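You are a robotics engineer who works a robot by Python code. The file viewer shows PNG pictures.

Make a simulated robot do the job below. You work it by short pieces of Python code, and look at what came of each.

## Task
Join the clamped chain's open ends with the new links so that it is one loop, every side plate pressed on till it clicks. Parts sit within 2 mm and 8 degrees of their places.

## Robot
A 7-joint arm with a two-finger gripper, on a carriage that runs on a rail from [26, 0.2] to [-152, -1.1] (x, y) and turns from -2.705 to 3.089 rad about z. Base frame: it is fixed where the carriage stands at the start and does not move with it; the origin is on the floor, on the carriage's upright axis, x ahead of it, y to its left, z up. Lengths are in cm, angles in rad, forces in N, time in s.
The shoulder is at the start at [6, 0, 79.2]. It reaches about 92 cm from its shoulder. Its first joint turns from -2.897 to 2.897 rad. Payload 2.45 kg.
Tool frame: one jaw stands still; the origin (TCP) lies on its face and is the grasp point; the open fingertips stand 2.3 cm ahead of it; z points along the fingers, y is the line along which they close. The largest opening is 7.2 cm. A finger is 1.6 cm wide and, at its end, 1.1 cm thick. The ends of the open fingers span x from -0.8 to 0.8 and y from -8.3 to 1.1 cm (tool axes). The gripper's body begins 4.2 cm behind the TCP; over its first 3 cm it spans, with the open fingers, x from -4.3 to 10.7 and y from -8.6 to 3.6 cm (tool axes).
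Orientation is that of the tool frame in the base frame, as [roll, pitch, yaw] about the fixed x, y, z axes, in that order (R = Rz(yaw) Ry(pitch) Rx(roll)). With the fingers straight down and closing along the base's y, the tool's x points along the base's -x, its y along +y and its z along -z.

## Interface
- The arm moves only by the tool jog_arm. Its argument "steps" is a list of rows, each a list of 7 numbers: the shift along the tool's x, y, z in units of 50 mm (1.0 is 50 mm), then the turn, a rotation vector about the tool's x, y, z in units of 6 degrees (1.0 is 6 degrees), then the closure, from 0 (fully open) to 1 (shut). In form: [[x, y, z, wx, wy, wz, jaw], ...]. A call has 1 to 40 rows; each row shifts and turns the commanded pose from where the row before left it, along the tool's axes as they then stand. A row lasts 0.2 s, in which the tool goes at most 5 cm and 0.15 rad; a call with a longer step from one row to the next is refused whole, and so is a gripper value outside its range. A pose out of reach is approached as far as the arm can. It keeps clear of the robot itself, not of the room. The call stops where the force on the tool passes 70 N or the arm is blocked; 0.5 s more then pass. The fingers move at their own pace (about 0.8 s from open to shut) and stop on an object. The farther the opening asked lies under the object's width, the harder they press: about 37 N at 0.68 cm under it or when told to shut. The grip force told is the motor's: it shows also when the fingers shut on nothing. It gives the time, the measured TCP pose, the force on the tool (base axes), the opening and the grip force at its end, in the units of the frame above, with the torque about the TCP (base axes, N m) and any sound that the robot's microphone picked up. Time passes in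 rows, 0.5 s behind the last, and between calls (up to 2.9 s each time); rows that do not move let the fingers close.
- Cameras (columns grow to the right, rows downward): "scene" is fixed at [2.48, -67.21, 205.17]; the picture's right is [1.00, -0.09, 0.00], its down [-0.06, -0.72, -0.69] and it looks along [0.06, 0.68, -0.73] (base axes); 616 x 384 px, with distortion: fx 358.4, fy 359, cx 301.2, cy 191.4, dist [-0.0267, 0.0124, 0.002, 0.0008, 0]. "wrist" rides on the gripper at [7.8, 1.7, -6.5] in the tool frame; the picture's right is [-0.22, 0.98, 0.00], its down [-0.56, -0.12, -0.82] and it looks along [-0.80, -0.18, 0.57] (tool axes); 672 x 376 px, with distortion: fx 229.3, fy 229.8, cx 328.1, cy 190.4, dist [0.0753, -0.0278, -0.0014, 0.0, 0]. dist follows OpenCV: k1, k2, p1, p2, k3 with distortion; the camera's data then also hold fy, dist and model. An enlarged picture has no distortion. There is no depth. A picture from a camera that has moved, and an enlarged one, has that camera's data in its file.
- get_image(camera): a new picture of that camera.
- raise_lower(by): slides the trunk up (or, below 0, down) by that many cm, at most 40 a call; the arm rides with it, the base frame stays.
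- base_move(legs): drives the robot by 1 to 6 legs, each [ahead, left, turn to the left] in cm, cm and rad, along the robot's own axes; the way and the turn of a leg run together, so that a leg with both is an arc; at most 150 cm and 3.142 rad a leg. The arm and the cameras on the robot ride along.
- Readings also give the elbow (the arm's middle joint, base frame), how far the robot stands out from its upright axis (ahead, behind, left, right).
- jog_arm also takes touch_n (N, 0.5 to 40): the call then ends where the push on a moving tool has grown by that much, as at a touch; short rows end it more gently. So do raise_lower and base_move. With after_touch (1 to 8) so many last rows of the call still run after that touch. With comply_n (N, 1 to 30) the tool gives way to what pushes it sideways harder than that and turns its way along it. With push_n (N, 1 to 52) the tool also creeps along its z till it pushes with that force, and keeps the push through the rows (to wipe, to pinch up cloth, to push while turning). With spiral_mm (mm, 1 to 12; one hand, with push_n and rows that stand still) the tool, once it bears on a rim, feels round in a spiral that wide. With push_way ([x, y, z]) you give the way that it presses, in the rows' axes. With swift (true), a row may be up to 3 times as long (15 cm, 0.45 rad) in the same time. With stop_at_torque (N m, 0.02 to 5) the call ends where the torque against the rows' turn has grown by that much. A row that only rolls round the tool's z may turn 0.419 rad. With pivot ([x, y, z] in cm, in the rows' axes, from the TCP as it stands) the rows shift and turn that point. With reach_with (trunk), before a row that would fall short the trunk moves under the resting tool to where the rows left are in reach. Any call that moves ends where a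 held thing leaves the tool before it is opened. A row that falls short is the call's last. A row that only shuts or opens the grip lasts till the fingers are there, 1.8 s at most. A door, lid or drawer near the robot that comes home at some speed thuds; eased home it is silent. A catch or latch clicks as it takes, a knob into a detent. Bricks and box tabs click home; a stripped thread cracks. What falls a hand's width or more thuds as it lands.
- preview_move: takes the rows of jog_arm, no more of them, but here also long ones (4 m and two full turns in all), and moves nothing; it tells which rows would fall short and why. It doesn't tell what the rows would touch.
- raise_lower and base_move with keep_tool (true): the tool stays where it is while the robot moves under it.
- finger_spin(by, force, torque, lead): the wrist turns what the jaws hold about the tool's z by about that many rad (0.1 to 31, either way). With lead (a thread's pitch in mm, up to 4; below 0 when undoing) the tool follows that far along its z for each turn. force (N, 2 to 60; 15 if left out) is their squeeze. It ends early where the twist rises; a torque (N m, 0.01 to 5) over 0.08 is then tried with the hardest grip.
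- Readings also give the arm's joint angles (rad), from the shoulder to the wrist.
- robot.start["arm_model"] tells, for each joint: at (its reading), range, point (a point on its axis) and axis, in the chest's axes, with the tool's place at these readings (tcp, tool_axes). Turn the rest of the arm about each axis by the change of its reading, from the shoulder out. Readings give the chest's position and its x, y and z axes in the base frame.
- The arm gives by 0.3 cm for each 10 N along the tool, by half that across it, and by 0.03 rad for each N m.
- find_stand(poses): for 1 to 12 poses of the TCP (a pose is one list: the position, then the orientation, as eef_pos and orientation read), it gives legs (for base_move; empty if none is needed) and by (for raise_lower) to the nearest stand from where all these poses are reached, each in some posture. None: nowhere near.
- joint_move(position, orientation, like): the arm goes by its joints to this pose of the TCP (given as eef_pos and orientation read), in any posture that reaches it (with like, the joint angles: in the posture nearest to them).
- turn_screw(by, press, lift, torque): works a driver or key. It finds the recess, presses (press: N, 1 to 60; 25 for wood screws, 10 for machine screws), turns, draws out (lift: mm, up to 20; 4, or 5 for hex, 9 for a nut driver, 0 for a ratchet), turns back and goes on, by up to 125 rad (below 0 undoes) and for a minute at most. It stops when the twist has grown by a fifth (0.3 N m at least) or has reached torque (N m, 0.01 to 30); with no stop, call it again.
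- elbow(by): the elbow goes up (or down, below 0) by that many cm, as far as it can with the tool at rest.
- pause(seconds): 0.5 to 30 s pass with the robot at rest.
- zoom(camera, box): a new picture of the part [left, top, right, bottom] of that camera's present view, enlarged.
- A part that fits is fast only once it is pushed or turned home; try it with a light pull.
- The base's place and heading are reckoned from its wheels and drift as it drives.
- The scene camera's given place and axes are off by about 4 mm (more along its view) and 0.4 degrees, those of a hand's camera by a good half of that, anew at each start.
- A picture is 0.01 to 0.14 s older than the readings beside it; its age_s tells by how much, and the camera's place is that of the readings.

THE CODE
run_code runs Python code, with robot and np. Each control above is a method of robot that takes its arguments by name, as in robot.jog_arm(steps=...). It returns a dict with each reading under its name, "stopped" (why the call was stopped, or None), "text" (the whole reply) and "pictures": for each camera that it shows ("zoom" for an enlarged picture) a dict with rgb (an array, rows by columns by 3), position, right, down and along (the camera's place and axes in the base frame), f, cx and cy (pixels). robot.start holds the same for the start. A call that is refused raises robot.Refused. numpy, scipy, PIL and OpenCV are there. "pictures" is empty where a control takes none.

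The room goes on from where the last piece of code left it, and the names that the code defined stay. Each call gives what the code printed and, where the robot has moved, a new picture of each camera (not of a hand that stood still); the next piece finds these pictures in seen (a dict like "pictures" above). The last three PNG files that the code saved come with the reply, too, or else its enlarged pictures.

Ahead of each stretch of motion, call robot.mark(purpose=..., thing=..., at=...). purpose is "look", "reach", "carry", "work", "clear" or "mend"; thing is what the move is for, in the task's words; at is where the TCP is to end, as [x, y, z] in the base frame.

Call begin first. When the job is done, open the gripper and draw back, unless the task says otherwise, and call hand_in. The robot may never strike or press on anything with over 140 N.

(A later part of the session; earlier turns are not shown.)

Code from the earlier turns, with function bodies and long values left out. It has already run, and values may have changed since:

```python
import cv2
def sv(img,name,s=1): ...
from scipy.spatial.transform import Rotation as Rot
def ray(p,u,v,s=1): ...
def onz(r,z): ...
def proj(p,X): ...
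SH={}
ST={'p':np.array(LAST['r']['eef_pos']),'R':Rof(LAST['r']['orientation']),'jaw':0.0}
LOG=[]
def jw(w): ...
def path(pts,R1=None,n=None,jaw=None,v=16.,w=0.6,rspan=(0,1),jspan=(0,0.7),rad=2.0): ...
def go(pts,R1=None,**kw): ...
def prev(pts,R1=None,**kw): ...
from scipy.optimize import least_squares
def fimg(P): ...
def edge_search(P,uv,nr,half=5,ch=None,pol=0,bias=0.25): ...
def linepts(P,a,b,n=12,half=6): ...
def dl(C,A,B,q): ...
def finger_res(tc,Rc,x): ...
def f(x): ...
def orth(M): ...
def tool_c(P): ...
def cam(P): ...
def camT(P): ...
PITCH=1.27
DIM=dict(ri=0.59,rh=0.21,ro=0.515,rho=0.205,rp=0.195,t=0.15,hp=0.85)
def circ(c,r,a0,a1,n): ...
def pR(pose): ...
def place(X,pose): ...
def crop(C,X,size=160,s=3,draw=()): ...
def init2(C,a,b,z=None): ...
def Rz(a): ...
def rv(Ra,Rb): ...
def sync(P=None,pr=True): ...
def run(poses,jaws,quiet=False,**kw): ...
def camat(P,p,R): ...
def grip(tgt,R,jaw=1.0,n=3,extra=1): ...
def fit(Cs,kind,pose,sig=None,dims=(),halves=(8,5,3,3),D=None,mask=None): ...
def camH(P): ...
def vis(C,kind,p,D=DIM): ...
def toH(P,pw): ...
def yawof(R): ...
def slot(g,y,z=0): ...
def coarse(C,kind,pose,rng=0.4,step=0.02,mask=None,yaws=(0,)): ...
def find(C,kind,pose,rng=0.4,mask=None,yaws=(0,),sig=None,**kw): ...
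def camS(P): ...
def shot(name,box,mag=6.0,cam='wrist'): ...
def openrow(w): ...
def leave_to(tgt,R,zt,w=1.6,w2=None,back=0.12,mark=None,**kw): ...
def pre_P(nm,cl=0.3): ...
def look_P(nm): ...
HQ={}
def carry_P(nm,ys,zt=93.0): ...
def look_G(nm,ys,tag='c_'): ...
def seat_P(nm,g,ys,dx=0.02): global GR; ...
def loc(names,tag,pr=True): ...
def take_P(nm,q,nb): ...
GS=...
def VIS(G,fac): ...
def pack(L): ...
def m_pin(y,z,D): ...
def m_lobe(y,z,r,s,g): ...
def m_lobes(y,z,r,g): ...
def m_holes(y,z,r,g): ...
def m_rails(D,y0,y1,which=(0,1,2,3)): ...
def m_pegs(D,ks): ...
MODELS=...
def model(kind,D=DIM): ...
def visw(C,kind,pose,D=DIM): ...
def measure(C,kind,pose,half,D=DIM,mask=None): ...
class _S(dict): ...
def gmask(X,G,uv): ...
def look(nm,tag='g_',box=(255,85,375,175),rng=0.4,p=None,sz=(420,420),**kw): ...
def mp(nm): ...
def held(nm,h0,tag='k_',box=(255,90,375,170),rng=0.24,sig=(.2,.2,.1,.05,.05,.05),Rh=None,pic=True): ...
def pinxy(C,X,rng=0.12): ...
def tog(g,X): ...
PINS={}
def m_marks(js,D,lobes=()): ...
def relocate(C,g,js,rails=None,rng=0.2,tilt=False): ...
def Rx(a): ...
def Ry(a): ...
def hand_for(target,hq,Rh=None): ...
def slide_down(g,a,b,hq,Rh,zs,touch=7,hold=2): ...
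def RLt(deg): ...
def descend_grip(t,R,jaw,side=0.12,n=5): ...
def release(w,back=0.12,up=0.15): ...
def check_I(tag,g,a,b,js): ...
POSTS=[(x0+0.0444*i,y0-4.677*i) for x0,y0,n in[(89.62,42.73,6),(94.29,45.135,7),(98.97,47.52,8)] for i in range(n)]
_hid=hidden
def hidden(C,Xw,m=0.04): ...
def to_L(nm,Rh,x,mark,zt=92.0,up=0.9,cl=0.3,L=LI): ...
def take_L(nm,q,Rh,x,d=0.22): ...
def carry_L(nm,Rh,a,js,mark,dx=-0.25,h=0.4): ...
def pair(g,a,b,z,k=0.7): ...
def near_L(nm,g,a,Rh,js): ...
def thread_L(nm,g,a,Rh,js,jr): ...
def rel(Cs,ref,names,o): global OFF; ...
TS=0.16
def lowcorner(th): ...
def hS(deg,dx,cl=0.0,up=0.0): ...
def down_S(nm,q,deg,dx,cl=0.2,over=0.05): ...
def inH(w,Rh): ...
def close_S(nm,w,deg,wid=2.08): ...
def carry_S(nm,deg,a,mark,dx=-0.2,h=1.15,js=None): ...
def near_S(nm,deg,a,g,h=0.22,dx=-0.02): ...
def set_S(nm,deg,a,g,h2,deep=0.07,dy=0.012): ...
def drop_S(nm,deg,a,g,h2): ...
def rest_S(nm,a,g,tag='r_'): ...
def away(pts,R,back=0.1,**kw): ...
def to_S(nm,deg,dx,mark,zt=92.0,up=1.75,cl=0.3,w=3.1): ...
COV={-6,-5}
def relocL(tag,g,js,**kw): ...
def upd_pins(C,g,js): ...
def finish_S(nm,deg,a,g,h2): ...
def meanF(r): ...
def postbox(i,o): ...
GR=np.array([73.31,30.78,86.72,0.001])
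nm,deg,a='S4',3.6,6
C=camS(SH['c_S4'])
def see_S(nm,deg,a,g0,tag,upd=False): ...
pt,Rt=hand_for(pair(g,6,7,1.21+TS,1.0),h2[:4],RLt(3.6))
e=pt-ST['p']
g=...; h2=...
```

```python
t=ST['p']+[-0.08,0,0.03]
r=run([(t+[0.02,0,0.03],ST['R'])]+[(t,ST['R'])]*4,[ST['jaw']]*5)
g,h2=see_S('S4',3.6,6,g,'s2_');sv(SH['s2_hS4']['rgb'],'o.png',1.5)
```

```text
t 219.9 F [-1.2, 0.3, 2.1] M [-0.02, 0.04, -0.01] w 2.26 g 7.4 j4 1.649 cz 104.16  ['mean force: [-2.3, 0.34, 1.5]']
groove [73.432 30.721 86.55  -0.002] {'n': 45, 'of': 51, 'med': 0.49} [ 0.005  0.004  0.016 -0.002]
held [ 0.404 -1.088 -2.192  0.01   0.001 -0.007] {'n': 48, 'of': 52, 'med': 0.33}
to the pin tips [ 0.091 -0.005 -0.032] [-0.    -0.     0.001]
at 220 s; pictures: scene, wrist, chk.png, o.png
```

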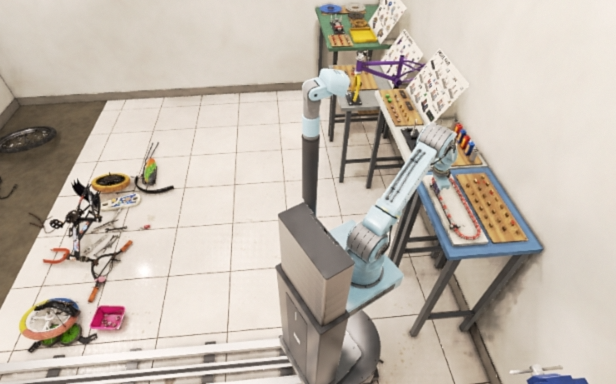

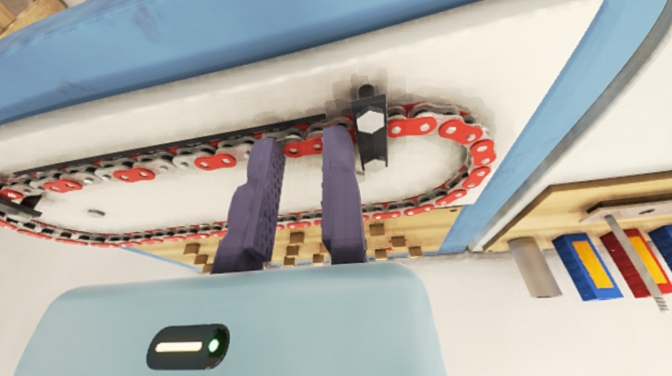

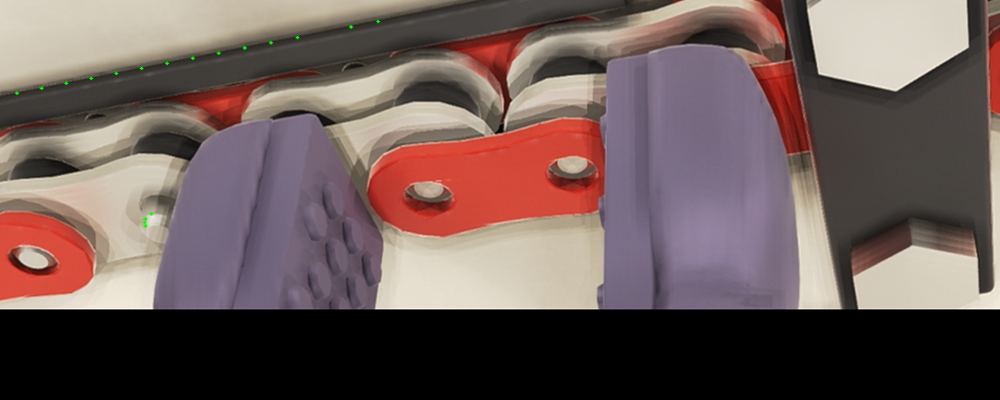

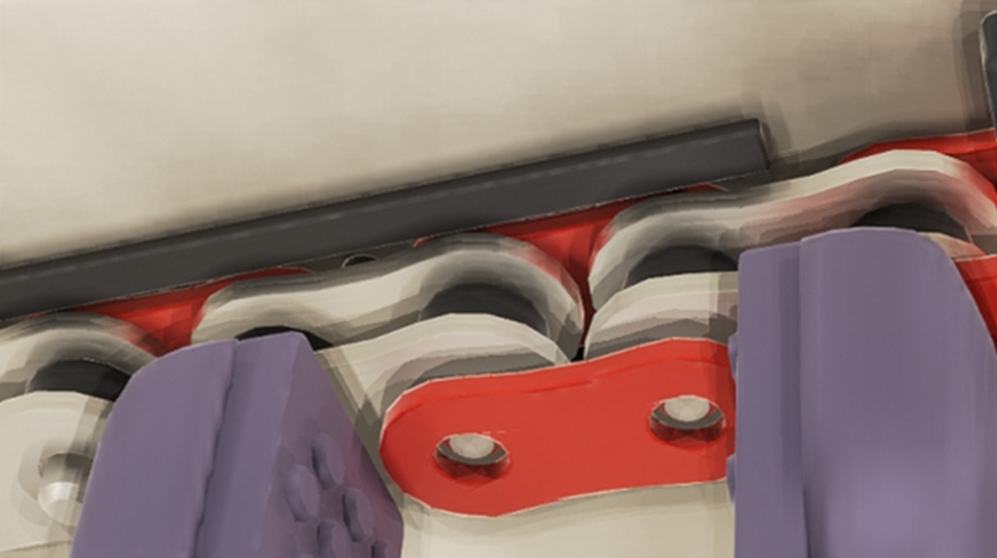

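```python
def track(Pa,Pb,zf,rot=True):
    Ca,Cb=camS(Pa),camS(Pb);A=cv2.cvtColor(Pa['rgb'],cv2.COLOR_RGB2GRAY);B=cv2.cvtColor(Pb['rgb'],cv2.COLOR_RGB2GRAY)
    H,W=min(A.shape[0],B.shape[0]),min(A.shape[1],B.shape[1]);A=A[:H,:W];B=B[:H,:W]
    m=np.zeros_like(A);m[30:-30,30:-30]=255
    u0=Pa['cx']+(232-328.1)*6;u1=Pa['cx']+(362-328.1)*6;v0=Pa['cy']+(118-190.4)*6;m[int(v0):,int(u0):int(u1)]=0
    p=cv2.goodFeaturesToTrack(A,300,0.02,14,mask=m);q,st,_=cv2.calcOpticalFlowPyrLK(A,B,p,None,winSize=(21,21),maxLevel=4)
    b,_,_=cv2.calcOpticalFlowPyrLK(B,A,q,None,winSize=(21,21),maxLevel=4);ok=(st[:,0]==1)&(np.linalg.norm(b-p,axis=2)[:,0]<0.3)
    p,q=p[ok,0],q[ok,0];X=np.array([onz(ray(Ca,*x),zf) for x in p])
    def f(x): return np.r_[(proj(camat(Pb,Pb['sp']+x[:3],Rot.from_rotvec(x[3:]).as_matrix()@Pb['sR']),X)-q).ravel(),x[3:]/(0.003 if rot else 1e-6)]
    s=least_squares(f,np.zeros(6),loss='soft_l1',f_scale=0.5);return s.x,len(p),np.median(np.abs(s.fun))
for a_,b_ in[('d_S4','d2_S4'),('d2_S4','s_S4'),('s_S4','s2_S4')]:
    x,n,m=track(SH[a_],SH[b_],87.7);c=SH[b_]['sp']-SH[a_]['sp'];print(a_,b_,'cmd',c,'true',c+x[:3],'rot',(x[3:]*1000).round(1),n,round(m,2))
for L in LOG[-5:]: print(L['r']['wrist_force'],L['r']['moment'],L['r']['joint angles'],L['r']['elbow'])
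P=shot('w_S4',[120,60,500,175]);sv(P['rgb'],'o.png',0.7)
```

```text
d_S4 d2_S4 cmd [ 0.078  0.025 -0.116] true [ 0.049  0.02  -0.022] rot [ 0.1 -0.6 -1.5] 149 0.19
d2_S4 s_S4 cmd [ 0.04   0.014 -0.23 ] true [ 0.059  0.014 -0.136] rot [ 0.7  4.7 -1. ] 159 0.3
s_S4 s2_S4 cmd [-0.08  0.    0.03] true [-0.038  0.009 -0.041] rot [-0.   3.6  0.7] 137 0.31
[-0.3, -0.3, -0.2] [-0.01, 0.0, 0.0] [-0.218, 0.759, 0.098, 1.644, -0.391, 0.82, 0.675] [54.39, 22.91, 130.82]
[-0.2, 0.3, 0.3] [0.03, -0.02, 0.0] [-0.22, 0.773, 0.093, 1.653, -0.384, 0.792, 0.693] [54.82, 22.92, 130.28]
[-1.8, -0.4, 0.0] [0.03, 0.04, -0.02] [-0.218, 0.775, 0.093, 1.649, -0.384, 0.794, 0.691] [54.65, 22.92, 130.48]
[-2.5, 0.7, 2.7] [-0.03, 0.04, -0.04] [-0.218, 0.778, 0.093, 1.648, -0.382, 0.792, 0.691] [54.95, 22.95, 130.26]
[-1.2, 0.3, 2.1] [-0.02, 0.04, -0.01] [-0.22, 0.778, 0.093, 1.649, -0.382, 0.791, 0.693] [54.95, 22.95, 130.26]
at 220 s; pictures: o.png
```

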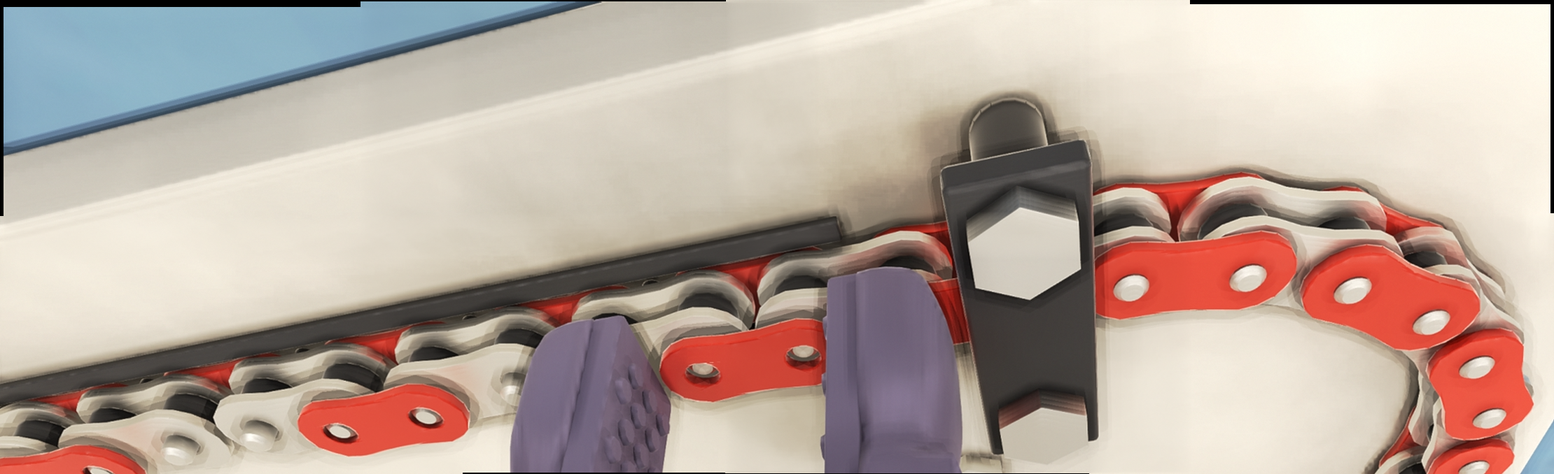

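```python
t=ST['p']+[-0.07,0,0.02]
r=run([(t,ST['R'])]*4,[ST['jaw']]*4)
P=shot('s3_hS4',[240,100,352,162.6]);sv(P['rgb'],'chk.png',1.2)
robot.mark(purpose='clear',thing='side plate 4',at=(ST['p']+[0,0.05,0.2]).tolist())
run([(ST['p'],ST['R'])],[jw(2.7)]);P=shot('r_hS4',[240,100,352,162.6]);sv(P['rgb'],'o.png',1.2);COV.update({6,7})
```

```text
t 220.8 F [0.1, 0.5, 2.1] M [-0.02, 0.02, 0.0] w 2.26 g 8.0 j4 1.651 cz 104.17  ['mean force: [-0.72, 0.3, 2.04]']
t 221.4 F [-0.6, 1.7, 0.9] M [-0.01, 0.01, -0.03] w 2.77 g 0.2 j4 1.649 cz 104.16  ['mean force: [-0.3, 0.74, 1.18]']
at 221 s; pictures: scene, wrist, chk.png, o.png
```

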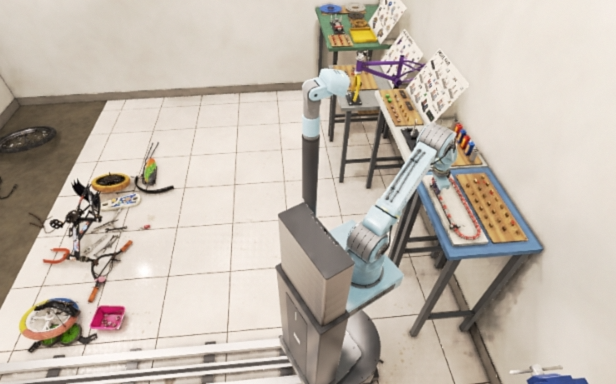

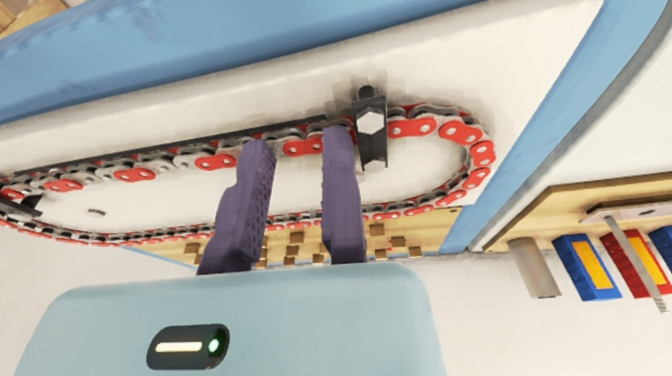

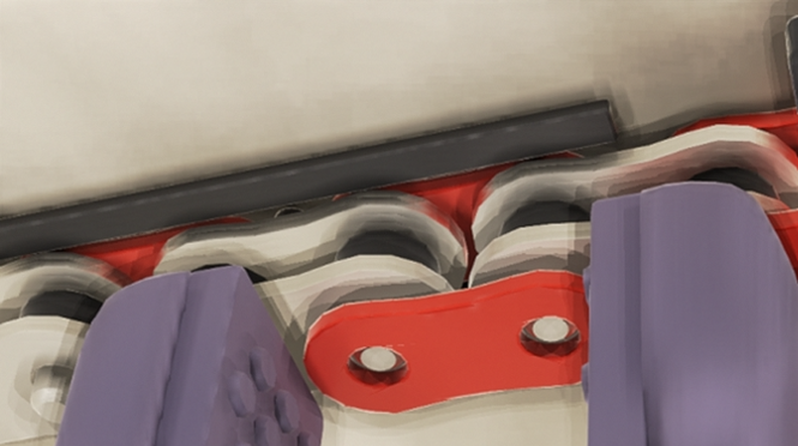

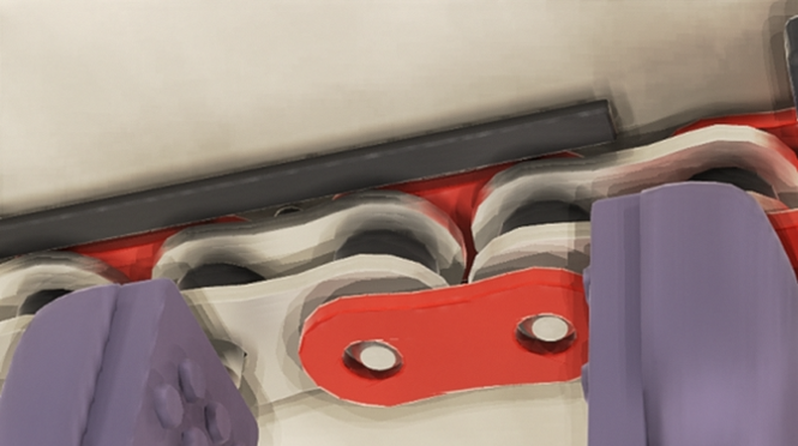

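```python
DIM.update(bx=0.33,by=0.775)
def m_post(c,D):
    L=[]
    for s in(-1,1):
        ys=np.linspace(-0.65,0.65,12);L.append(((np.c_[c[0]+s*D['bx']+0*ys,c[1]+ys,c[2]+0*ys],np.tile([s,0,0.],(12,1))),15))
        xs=np.linspace(-0.22,0.22,6);L.append(((np.c_[c[0]+xs,c[1]+s*D['by']+0*xs,c[2]+0*xs],np.tile([0,s,0.],(6,1))),15))
    return L
GS[15]=([0.4,0.5,0.1],-1);MODELS['B']=lambda D:m_post([0,0,0],D)
_hid2=hidden
NOPOST=[False]
def hidden(C,Xw,m=0.04): return _hid(C,Xw,m) if NOPOST[0] else _hid2(C,Xw,m)
OFF=np.array([0.12,-0.22,-0.14]);NOPOST[0]=True
C=camS(SH['t1']);FAR={}
for i in (6,7,8,13,14,15):
    p=np.r_[np.array([*POSTS[i],87.25])+OFF,0.0];w_,info=find(C,'B',p,rng=0.2,sig=[1,1,.3,.02],dims=());print(i,w_,w_-p,info);FAR[i]=w_
    print('     ',fit(C,'B',w_,sig=[1,1,.001,.02],dims=('bx','by'),halves=(3,3))[1])
for nm in('S1','S2','S3'):
    FAR[nm],info=find(C,'S',mp(nm),rng=0.3);print(nm,FAR[nm],info)
NOPOST[0]=False
t,R=hand_for(FAR['S1'],hS(19.5,0.1,0.3,1.75),RLt(19.5))
print(t,prev([np.r_[ST['p'][:2],92],np.r_[t[:2],91.3],t,t-[0,0,1.8]],R))
z=robot.zoom(camera='scene',box=[415,150,485,200]);sv(z['pictures']['zoom']['rgb'],'o.png',1.5)
```

```text
6 [94.427 45.022 87.245 -0.001] [ 0.017  0.107  0.135 -0.001] {'n': 33, 'of': 35, 'med': 0.12}
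      {'n': 36, 'of': 36, 'med': 0.09, 'bx': 0.3341, 'by': 0.7739}
7 [94.414 40.274 87.146  0.003] [-0.04   0.036  0.036  0.003] {'n': 31, 'of': 31, 'med': 0.09}
      {'n': 33, 'of': 34, 'med': 0.11, 'bx': 0.3307, 'by': 0.7719}
8 [94.427 35.707 87.206 -0.   ] [-0.072  0.146  0.096 -0.   ] {'n': 34, 'of': 34, 'med': 0.06}
      {'n': 34, 'of': 34, 'med': 0.04, 'bx': 0.33, 'by': 0.776}
13 [99.164 47.378 87.308  0.002] [0.074 0.078 0.198 0.002] {'n': 28, 'of': 35, 'med': 0.27}
      {'n': 30, 'of': 31, 'med': 0.22, 'bx': 0.3319, 'by': 0.7717}
14 [99.136 42.861 87.379  0.002] [0.002 0.238 0.269 0.002] {'n': 32, 'of': 32, 'med': 0.19}
      {'n': 32, 'of': 34, 'med': 0.15, 'bx': 0.328, 'by': 0.7766}
15 [99.117 37.829 87.055  0.023] [-0.061 -0.117 -0.055  0.023] {'n': 15, 'of': 19, 'med': 0.18}
      {'n': 16, 'of': 18, 'med': 0.16, 'bx': 0.3293, 'by': 0.7768}
S1 [95.969 44.976 85.87   0.06 ] {'n': 73, 'of': 74, 'med': 0.33}
S2 [98.959 44.539 85.86   0.352] {'n': 72, 'of': 73, 'med': 0.3}
S3 [98.53  37.211 86.303  0.055  0.031 -1.111] {'n': 72, 'of': 75, 'med': 0.22}
[95.773 46.346 89.895] every row is in reach
at 221 s; pictures: scene, wrist, o.png
```

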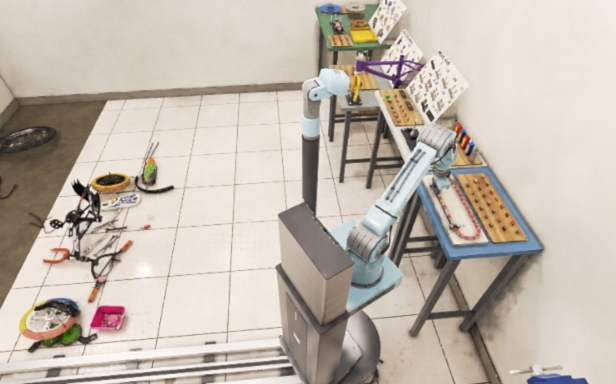

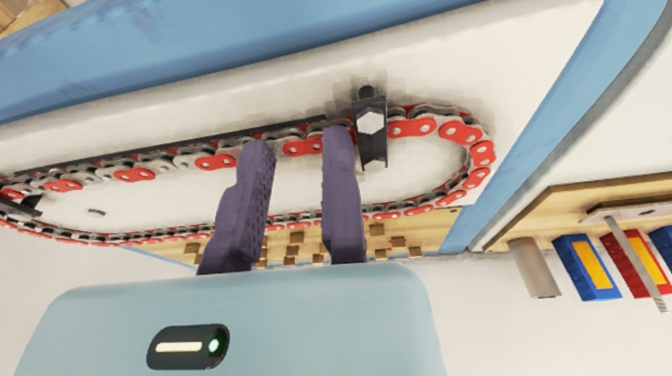

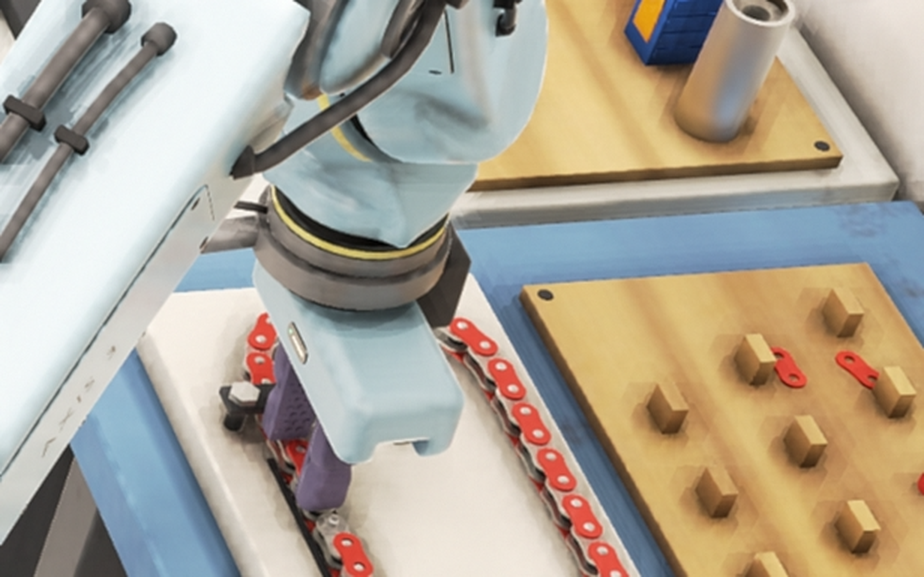

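```python
NOPOST[0]=True
for i in (6,7,8,13,14):
    FAR[i],info=fit(C,'B',np.r_[FAR[i][:3]+(FAR[i][:3]-C['position'])*((87.125-FAR[i][2])/(FAR[i][2]-C['position'][2])),0.002],sig=[1,1,1e-4,1e-4],halves=(3,3));print(i,FAR[i])
NOPOST[0]=False
F0=np.array([96.,45.,86.,0])
def m_far(D,posts,plates):
    L=[]
    for i in posts: L+=m_post(FAR[i][:3]-F0[:3],D)
    for nm in plates:
        X,N,G=model('S',D);X=place(X,FAR[nm])-F0[:3];N=N@pR(FAR[nm]).T
        L+=[((X[G==k],N[G==k]),k) for k in np.unique(G)]
    return L
def locfar(tag,posts,plates,f0,box,rng=0.3):
    P=shot(tag,list(box));C=camS(P);MODELS['F']=lambda D:m_far(D,posts,plates);NOPOST[0]=True
    f,info=find(C,'F',f0,rng=rng,sig=[1,1,1,.02]);v=vis(C,'F',f);NOPOST[0]=False;print('far frame',f-F0,info);return f,C,v
def farpose(f,nm):
    p=FAR[nm].copy();p[:3]=place((p[:3]-F0[:3])[None],f)[0];p[3]+=f[3];return p
DEG1=19.5
robot.mark(purpose='reach',thing='side plate 5',at=(t-[0,0,1.75]).tolist())
away([92.0,np.r_[t[:2],91.3],t+[0,0,0.1]],R,back=0.03,rad=1.2,rspan=(0.15,0.95),jaw=jw(3.1),jspan=(0.15,1))
f,C,v=locfar('g_S1',[6,7,13,14],['S2'],F0,(170,65,420,175))
q=farpose(f,'S1');sv(crop(C,q[:3]+[0,-0.5,0.5],(1300,600),0.9,[v,(place(model('S')[0],q),(0,0,255))]),'o.png')
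```

```text
6 [94.408 44.938 87.125  0.002]
7 [94.412 40.249 87.125  0.002]
8 [94.416 35.578 87.125  0.002]
13 [99.232 47.283 87.125  0.002]
14 [99.229 42.612 87.125  0.002]
t 224.9 F [1.0, 0.7, 0.7] M [-0.01, -0.01, 0.0] w 3.1 g 0.0 j4 0.518 cz 104.17  
far frame [ 0.089 -0.012  0.155 -0.   ] {'n': 121, 'of': 133, 'med': 0.25}
at 225 s; pictures: scene, wrist, o.png
```

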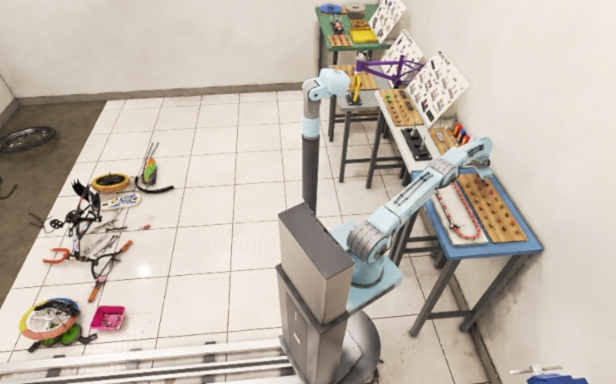

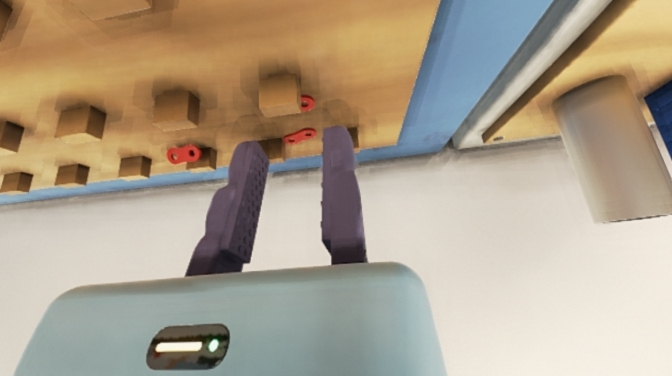

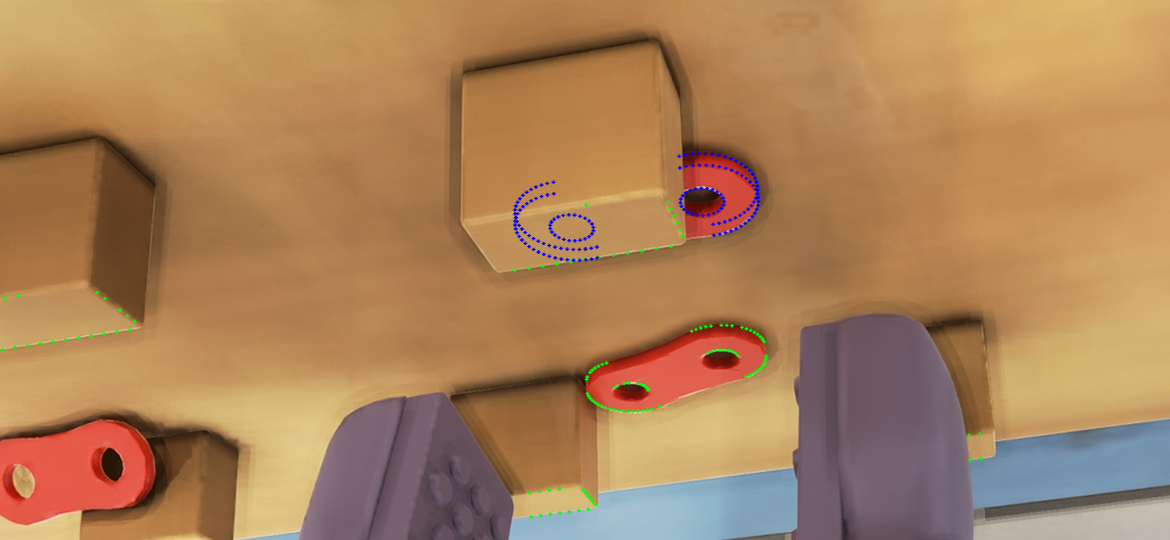

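```python
t,R=hand_for(q,hS(DEG1,0.1,0.2),RLt(DEG1));t=t-[0,0,0.07]
poses,jaws=path([t+[0,0,0.7],t],R,n=6,rad=0.3,rspan=(0,0.6));poses+=[poses[-1]]*3;jaws+=[jaws[-1]]*3
r=run(poses,jaws)
f,C,v=locfar('e_S1',[6,7,14],['S2'],f,(150,85,420,190));w=farpose(f,'S1');print('plate in hand',inH(w,RLt(DEG1)),'planned',hS(DEG1,0.1,0.2))
sv(crop(C,w[:3]+[0,-0.5,0.5],(1000,500),1.1,[v,(place(model('S')[0],w),(0,0,255))]),'o.png')
```

```text
t 226.7 F [0.6, 0.7, 1.0] M [0.05, 0.0, 0.01] w 3.1 g 0.0 j4 0.525 cz 104.17  ['mean force: [-0.15, 0.13, 1.12]']
far frame [ 0.056 -0.027  0.069  0.003] {'n': 112, 'of': 138, 'med': 0.36}
plate in hand [ 0.08  -1.292 -2.292  0.003] planned [ 0.114 -1.279 -2.275  0.   ]
at 227 s; pictures: scene, wrist, o.png
```

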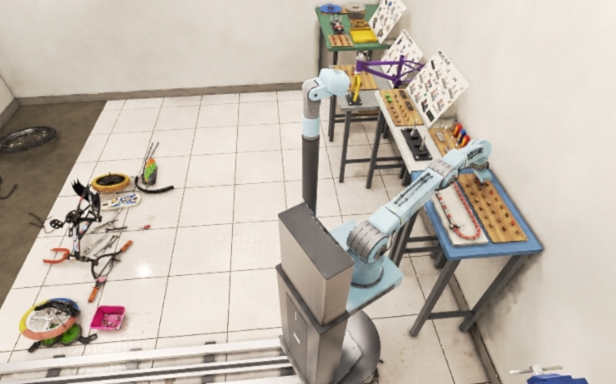

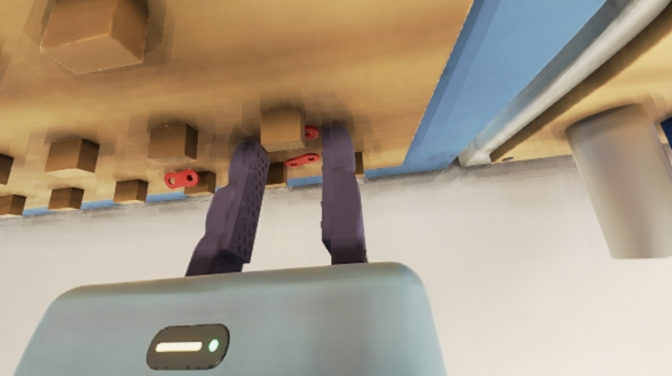

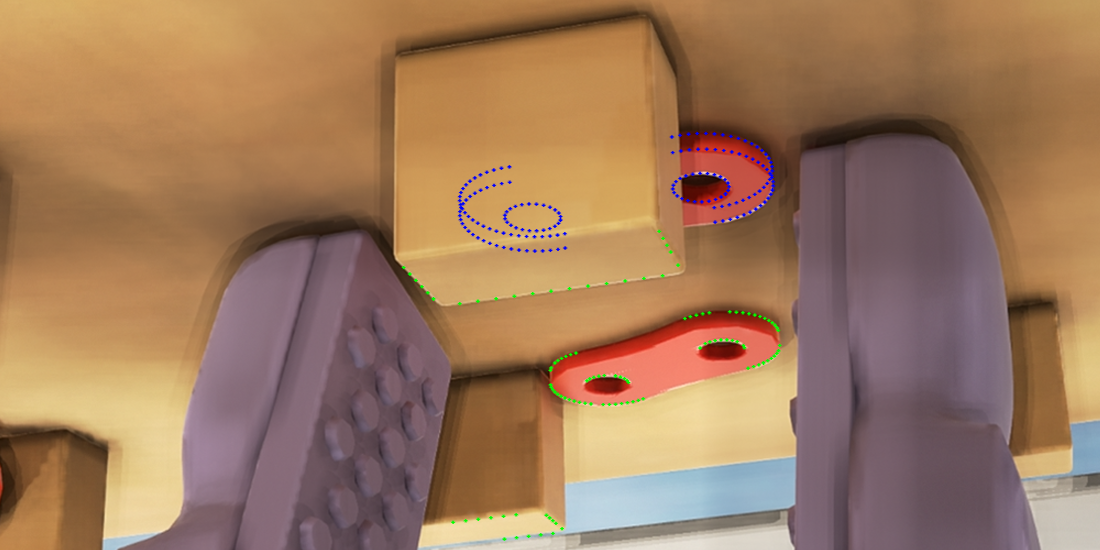

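```python
run([(ST['p'],ST['R'])]*2,[jw(2.08)]*2)
P=shot('k_S1',[240,100,352,162.6]);sv(P['rgb'],'o.png',1.2)
```

```text
t 227.5 F [0.4, -0.9, 2.4] M [-0.01, -0.03, -0.01] w 2.22 g 7.3 j4 0.527 cz 104.17  ['mean force: [0.28, 0.12, 2.27]']
at 228 s; pictures: scene, wrist, o.png
```

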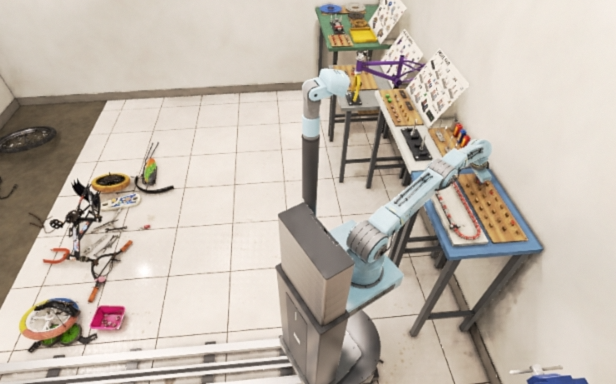

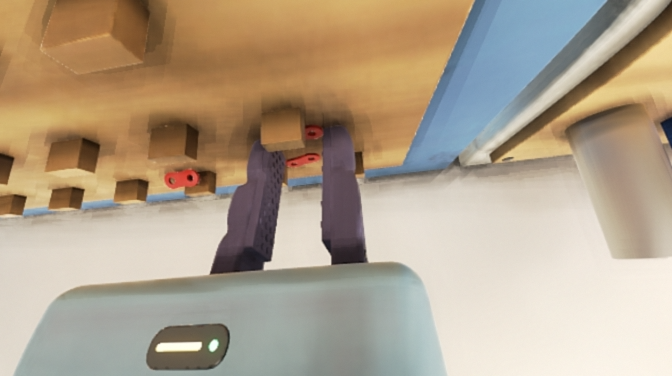

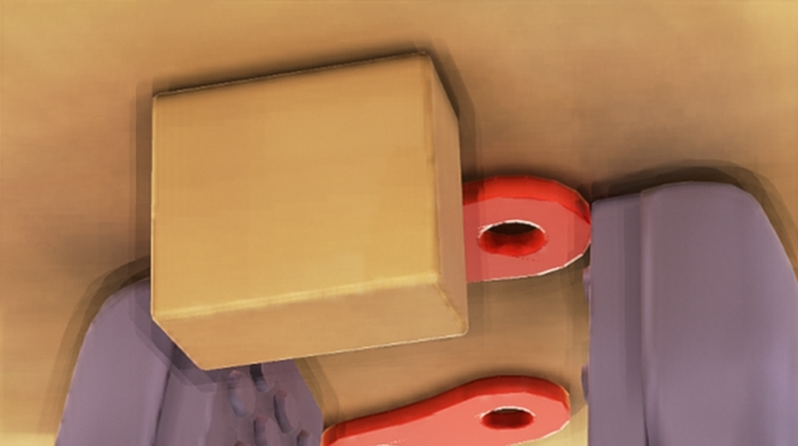

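```python
HQ['S1']=np.array([0.07,-1.09,-2.285,0.0]);WB=86.70
T=np.array([78.6,37.0,WB+TS,0.0]);pt,Rt=hand_for(T,HQ['S1'],RLt(DEG1))
robot.mark(purpose='carry',thing='side plate 5',at=pt.tolist())
go([ST['p']+[0,0,3.3],np.r_[pt[:2],91.6],pt+[0,0,0.45]],Rt,rad=1.2,rspan=(0.2,0.85))
P=shot('c_hS1',[240,100,352,162.6]);Ch=camat(P,np.zeros(3),RLt(DEG1))
h2,info=find(Ch,'S',np.r_[HQ['S1'],0,0],rng=0.2,sig=(.2,.2,.02,.1,.03,.2));print('held',h2,info)
sv(crop(Ch,h2[:3],(400,260),1.6,[vis(Ch,'S',h2)]),'o.png')
```

```text
t 230.5 F [-0.3, -0.4, -0.8] M [0.04, 0.02, 0.01] w 2.22 g 7.3 j4 1.707 cz 104.19  
held [ 0.072 -1.084 -2.285  0.008  0.006 -0.014] {'n': 48, 'of': 61, 'med': 0.41}
at 231 s; pictures: scene, wrist, o.png
```

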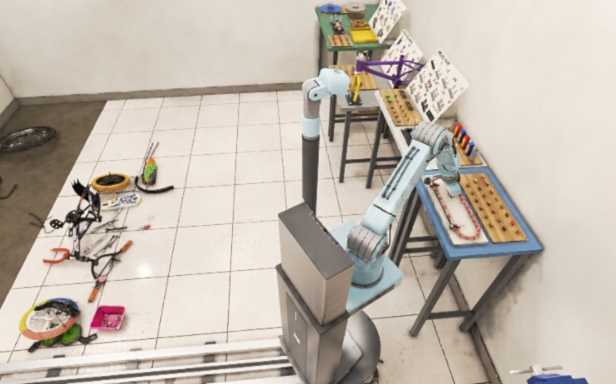

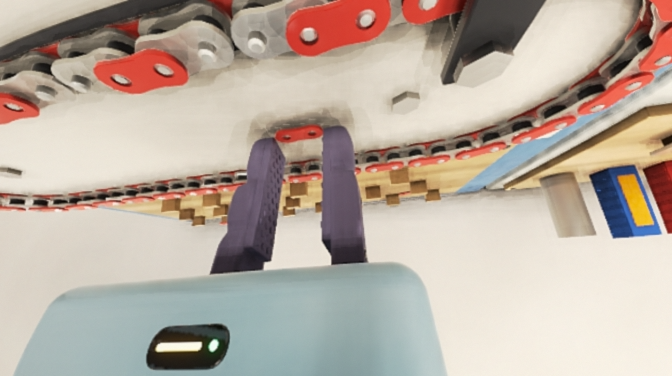

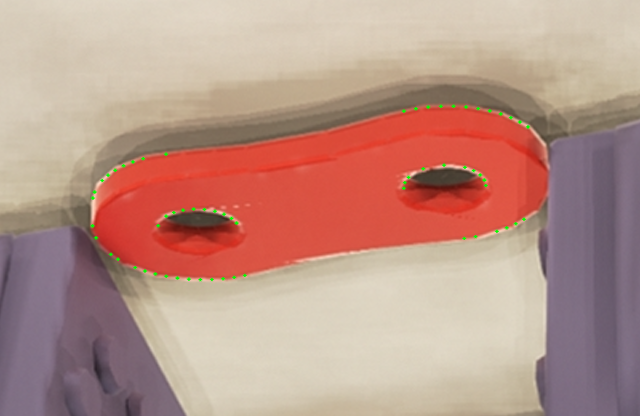

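```python
PINS[1]=np.array([0.033,1.5*PITCH-0.05,1.12])
P=shot('c_S1',[30,5,400,110]);C=camS(P);MODELS['M']=lambda D:m_marks([0,1,4,5],D)
g,info=find(C,'M',GR,rng=0.3,sig=[1,1,1,.01]);print(g,info)
zb=g[2]-0.03 if info['n']>25 else WB
t=ST['p'].copy();t[2]=zb+TS-h2[2]-0.03;print('down by',t[2]-ST['p'][2])
poses,jaws=path([t],ST['R'],n=4);poses+=[poses[-1]]*2;jaws+=[jaws[-1]]*2
r=run(poses,jaws)
robot.mark(purpose='clear',thing='side plate 5',at=(ST['p']+[0,0.1,0.2]).tolist())
run([(ST['p'],ST['R'])],[jw(2.75)])
P=shot('r_hS1',[240,100,352,162.6]);C=camS(P);w,info=find(C,'S',np.r_[ST['p']+h2[:3],0],rng=0.25,sig=(1,1,.03,.1));print(w,info);NEAR={'S1':w.copy()}
sv(crop(C,w[:3],(400,260),1.3,[vis(C,'S',w)]),'o.png')
```

```text
[73.394 30.687 86.719  0.003] {'n': 36, 'of': 55, 'med': 0.68}
down by -0.4911488390701493
t 231.8 F [0.1, 0.4, 2.2] M [0.06, -0.02, -0.05] w 2.22 g 7.2 j4 1.707 cz 104.2  ['mean force: [-0.01, 0.79, 2.48]']
t 232.4 F [0.4, 1.5, 2.6] M [0.03, 0.01, -0.01] w 2.73 g 0.1 j4 1.71 cz 104.19  ['mean force: [0.43, 1.05, 2.58]']
[78.588 36.98  86.832  0.009] {'n': 54, 'of': 60, 'med': 0.36}
at 232 s; pictures: scene, wrist, o.png
```

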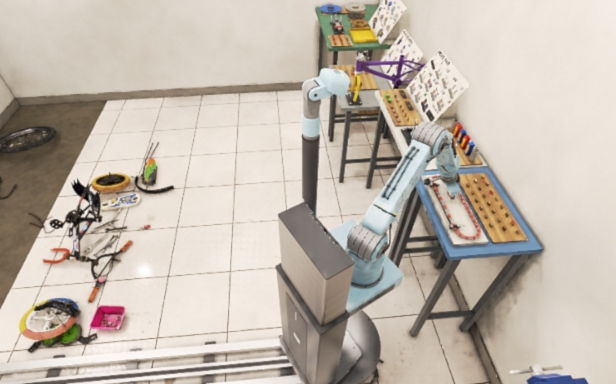

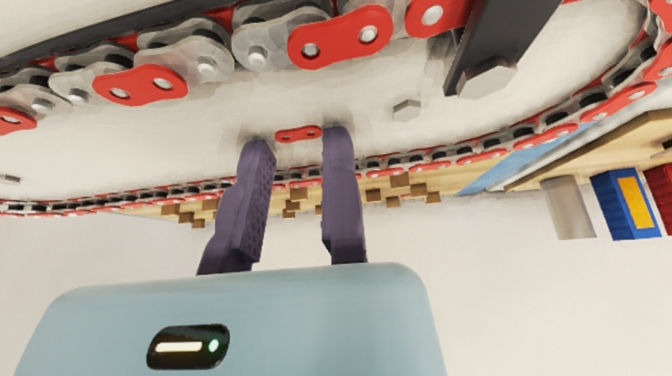

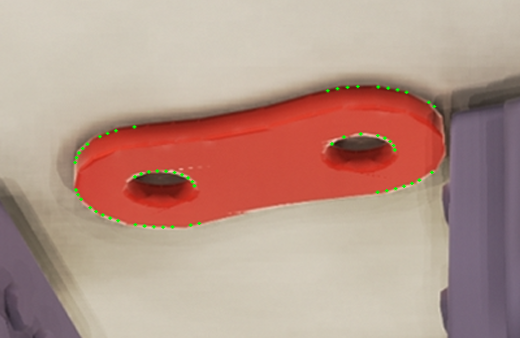

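```python
def press_pose(c,yaw,deg,yf=0.55):
    lc=lowcorner(np.radians(deg));return hand_for(np.r_[c,yaw],np.array([lc[0],yf,lc[1],0]),RLt(deg))
fS=F0+np.array([0.07,-0.02,0.1,0.002]);p=farpose(fS,'S2')
t,R=press_pose(p[:3]+[0,0,1.65],p[3],22.3)
print(prev([np.r_[ST['p'][:2],91.8],np.r_[t[:2],91.2],t,t-[0,0,1.8]],R))
robot.mark(purpose='reach',thing='side plate 6',at=(t-[0,0,1.65]).tolist())
away([91.8,np.r_[t[:2],91.2],t],R,rad=1.2,rspan=(0.15,0.95),jaw=jw(3.4),jspan=(0.15,1))
f,C,v=locfar('g_S2',[6,7,13,14],['S2'],fS,(150,20,450,175))
q=farpose(f,'S2');sv(crop(C,q[:3]+[-0.5,-0.5,0.5],(1300,700),0.85,[v]),'o.png')
```

```text
every row is in reach
t 235.9 F [0.4, 0.0, 0.6] M [0.02, 0.02, 0.01] w 3.42 g 0.0 j4 0.538 cz 104.19  
far frame [ 0.024 -0.042  0.101  0.007] {'n': 116, 'of': 141, 'med': 0.38}
at 236 s; pictures: scene, wrist, o.png
```

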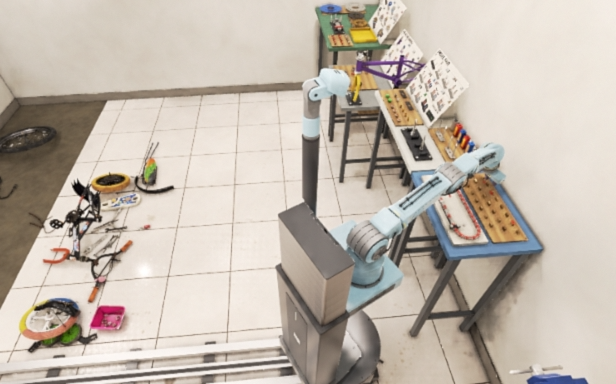

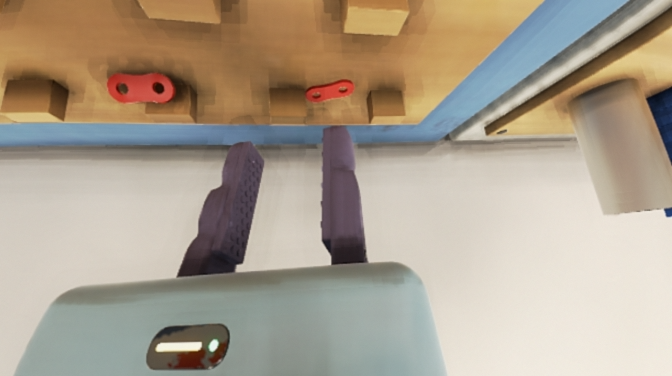

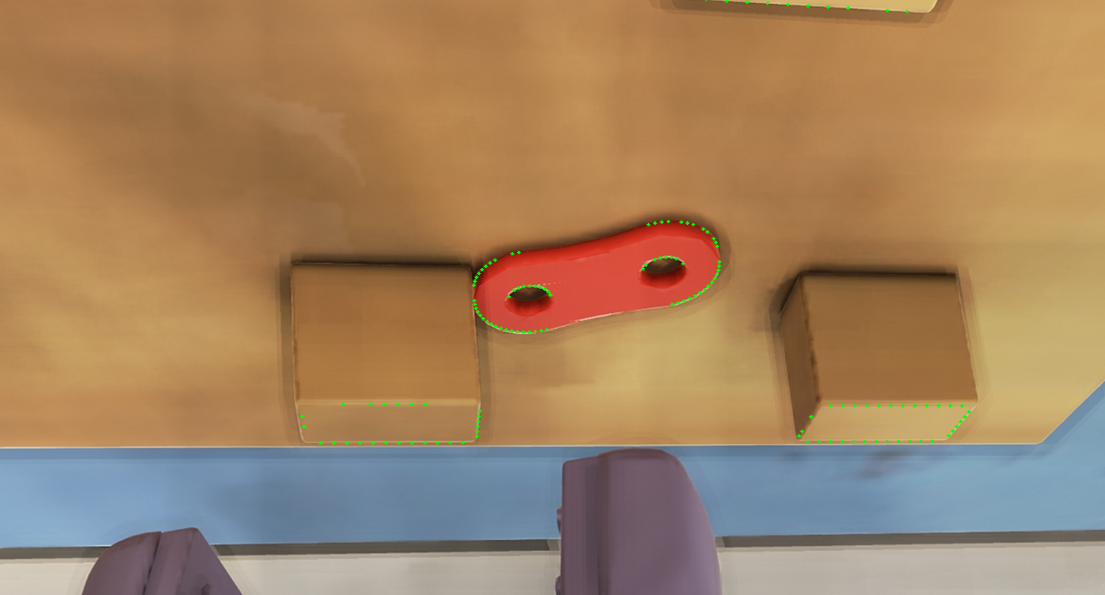

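```python
P=shot('t_S3',[90,55,215,135])
c0=q[:3]+Rz(q[3])@np.array([0.08,0,0])
t,R=press_pose(c0-[0,0,0.13],q[3],22.3)
robot.mark(purpose='work',thing='side plate 6 (slide it off the post)',at=(t+[-2.5,-0.6,0]).tolist())
poses,jaws=path([t],R,n=6);poses+=[poses[-1]]*3;jaws+=[jaws[-1]]*3
r=run(poses,jaws)
P=shot('e_S2',[270,90,382,152.6]);sv(P['rgb'],'o.png',1.2)
```

```text
t 237.7 F [-0.5, 0.9, 1.8] M [0.02, -0.01, 0.01] w 3.42 g 0.1 j4 0.55 cz 104.19  ['mean force: [0.09, 0.08, 1.77]']
at 238 s; pictures: scene, wrist, o.png
```

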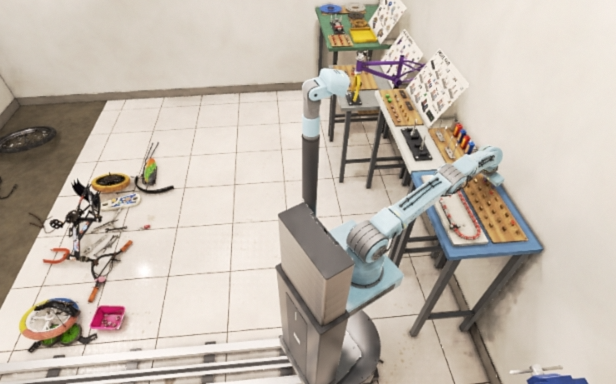

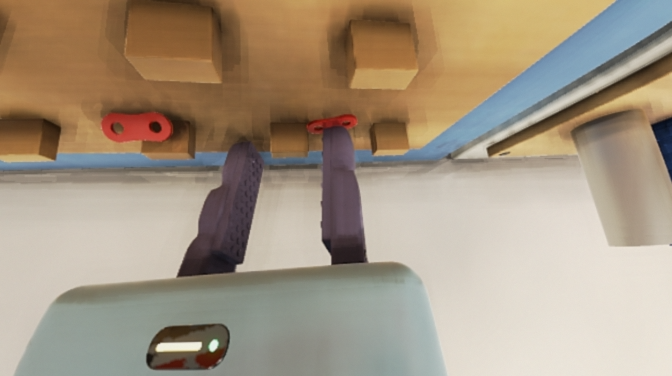

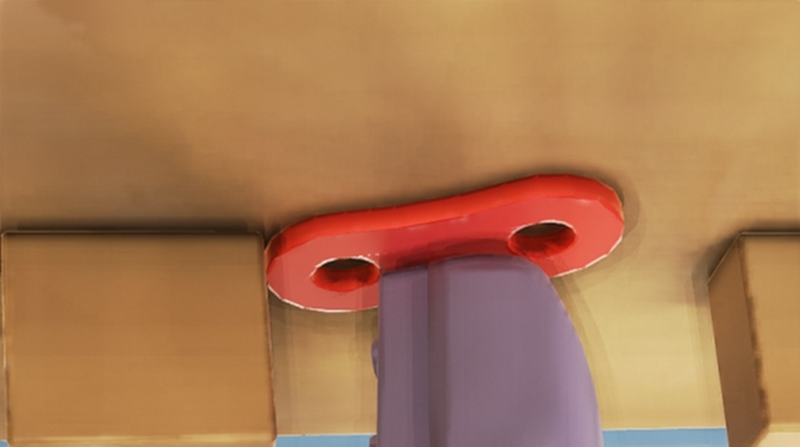

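```python
n=9;poses=[]
for i in range(1,n+1):
    s=i/n;s=s*s*(3-2*s);dx=-2.55*s;dy=np.interp(s,[0,0.25,1],[0,0.06,-0.6])
    poses.append(press_pose(c0+[dx,dy,-0.16],q[3],22.3-5.3*s))
poses+=[poses[-1]]*2
r=run(poses,[ST['jaw']]*len(poses))
P=shot('d_S2',[250,90,385,165]);C=camS(P);sv(P['rgb'],'o.png',1.2)
w,info=find(C,'S',q+[-2.55,-0.6,-0.06,0],rng=0.5,yaws=(-0.2,-0.1,0,0.1,0.2),sig=(1,1,.05,.3));print(w,info,w-q)
```

```text
t 240.0 F [0.5, 1.8, 2.5] M [0.0, 0.04, -0.02] w 3.42 g 0.1 j4 0.642 cz 104.19  ['mean force: [0.1, 0.8, 2.52]']
[96.823 44.304 85.901  0.348] {'n': 3, 'of': 3, 'med': 0.0} [-2.163 -0.213 -0.06  -0.011]
at 240 s; pictures: scene, wrist, o.png
```

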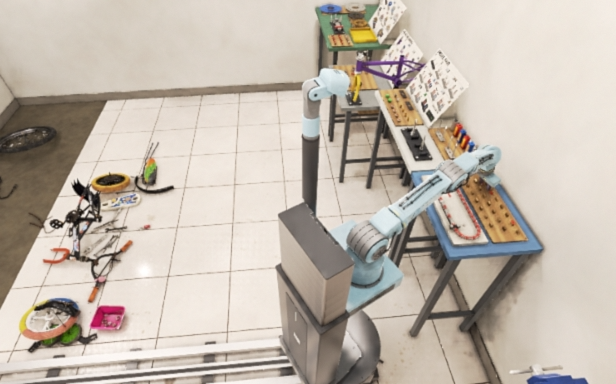

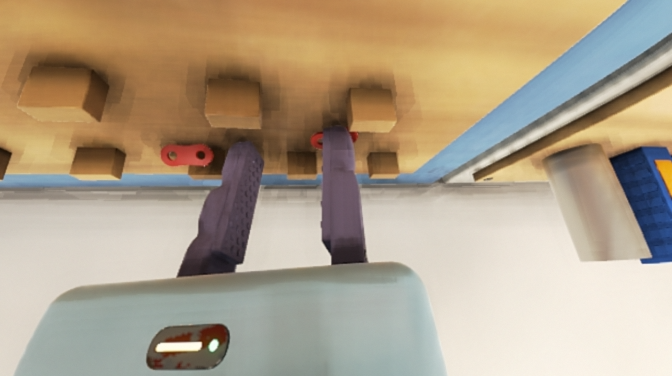

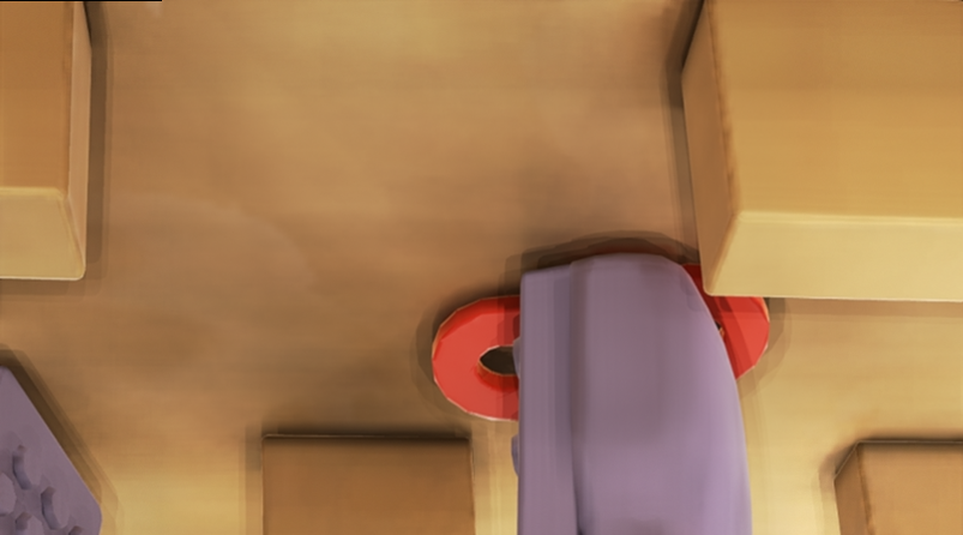

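```python
f,C,v=locfar('d2_S2',[6,7,13,14],[],f,(190,75,420,190))
OFF=f[:3]-F0[:3]+np.array([0.14,-0.22,-0.12])
Cs=camS(SH['d_S2']);zt=farpose(f,'S2')[2];h=onz(ray(Cs,511,364,s=1.2),zt);print('hole',h)
p0=np.r_[h+Rz(0.33)@np.array([0,0.635,0]),0.33]
NOPOST[0]=True;w,info=find(C,'S',p0,rng=0.14,yaws=(-0.1,-0.05,0,0.05,0.1),sig=(1,1,.02,.3));NOPOST[0]=False;print(w,info)
sv(crop(C,w[:3],(900,500),1.2,[v,(place(model('S')[0],w),(0,0,255))]),'o.png')
```

```text
far frame [-0.088 -0.012  0.098  0.006] {'n': 80, 'of': 91, 'med': 0.34}
hole [97.594 43.563 85.958]
[97.245 44.128 85.956  0.343] {'n': 25, 'of': 36, 'med': 0.59}
at 241 s; pictures: o.png
```

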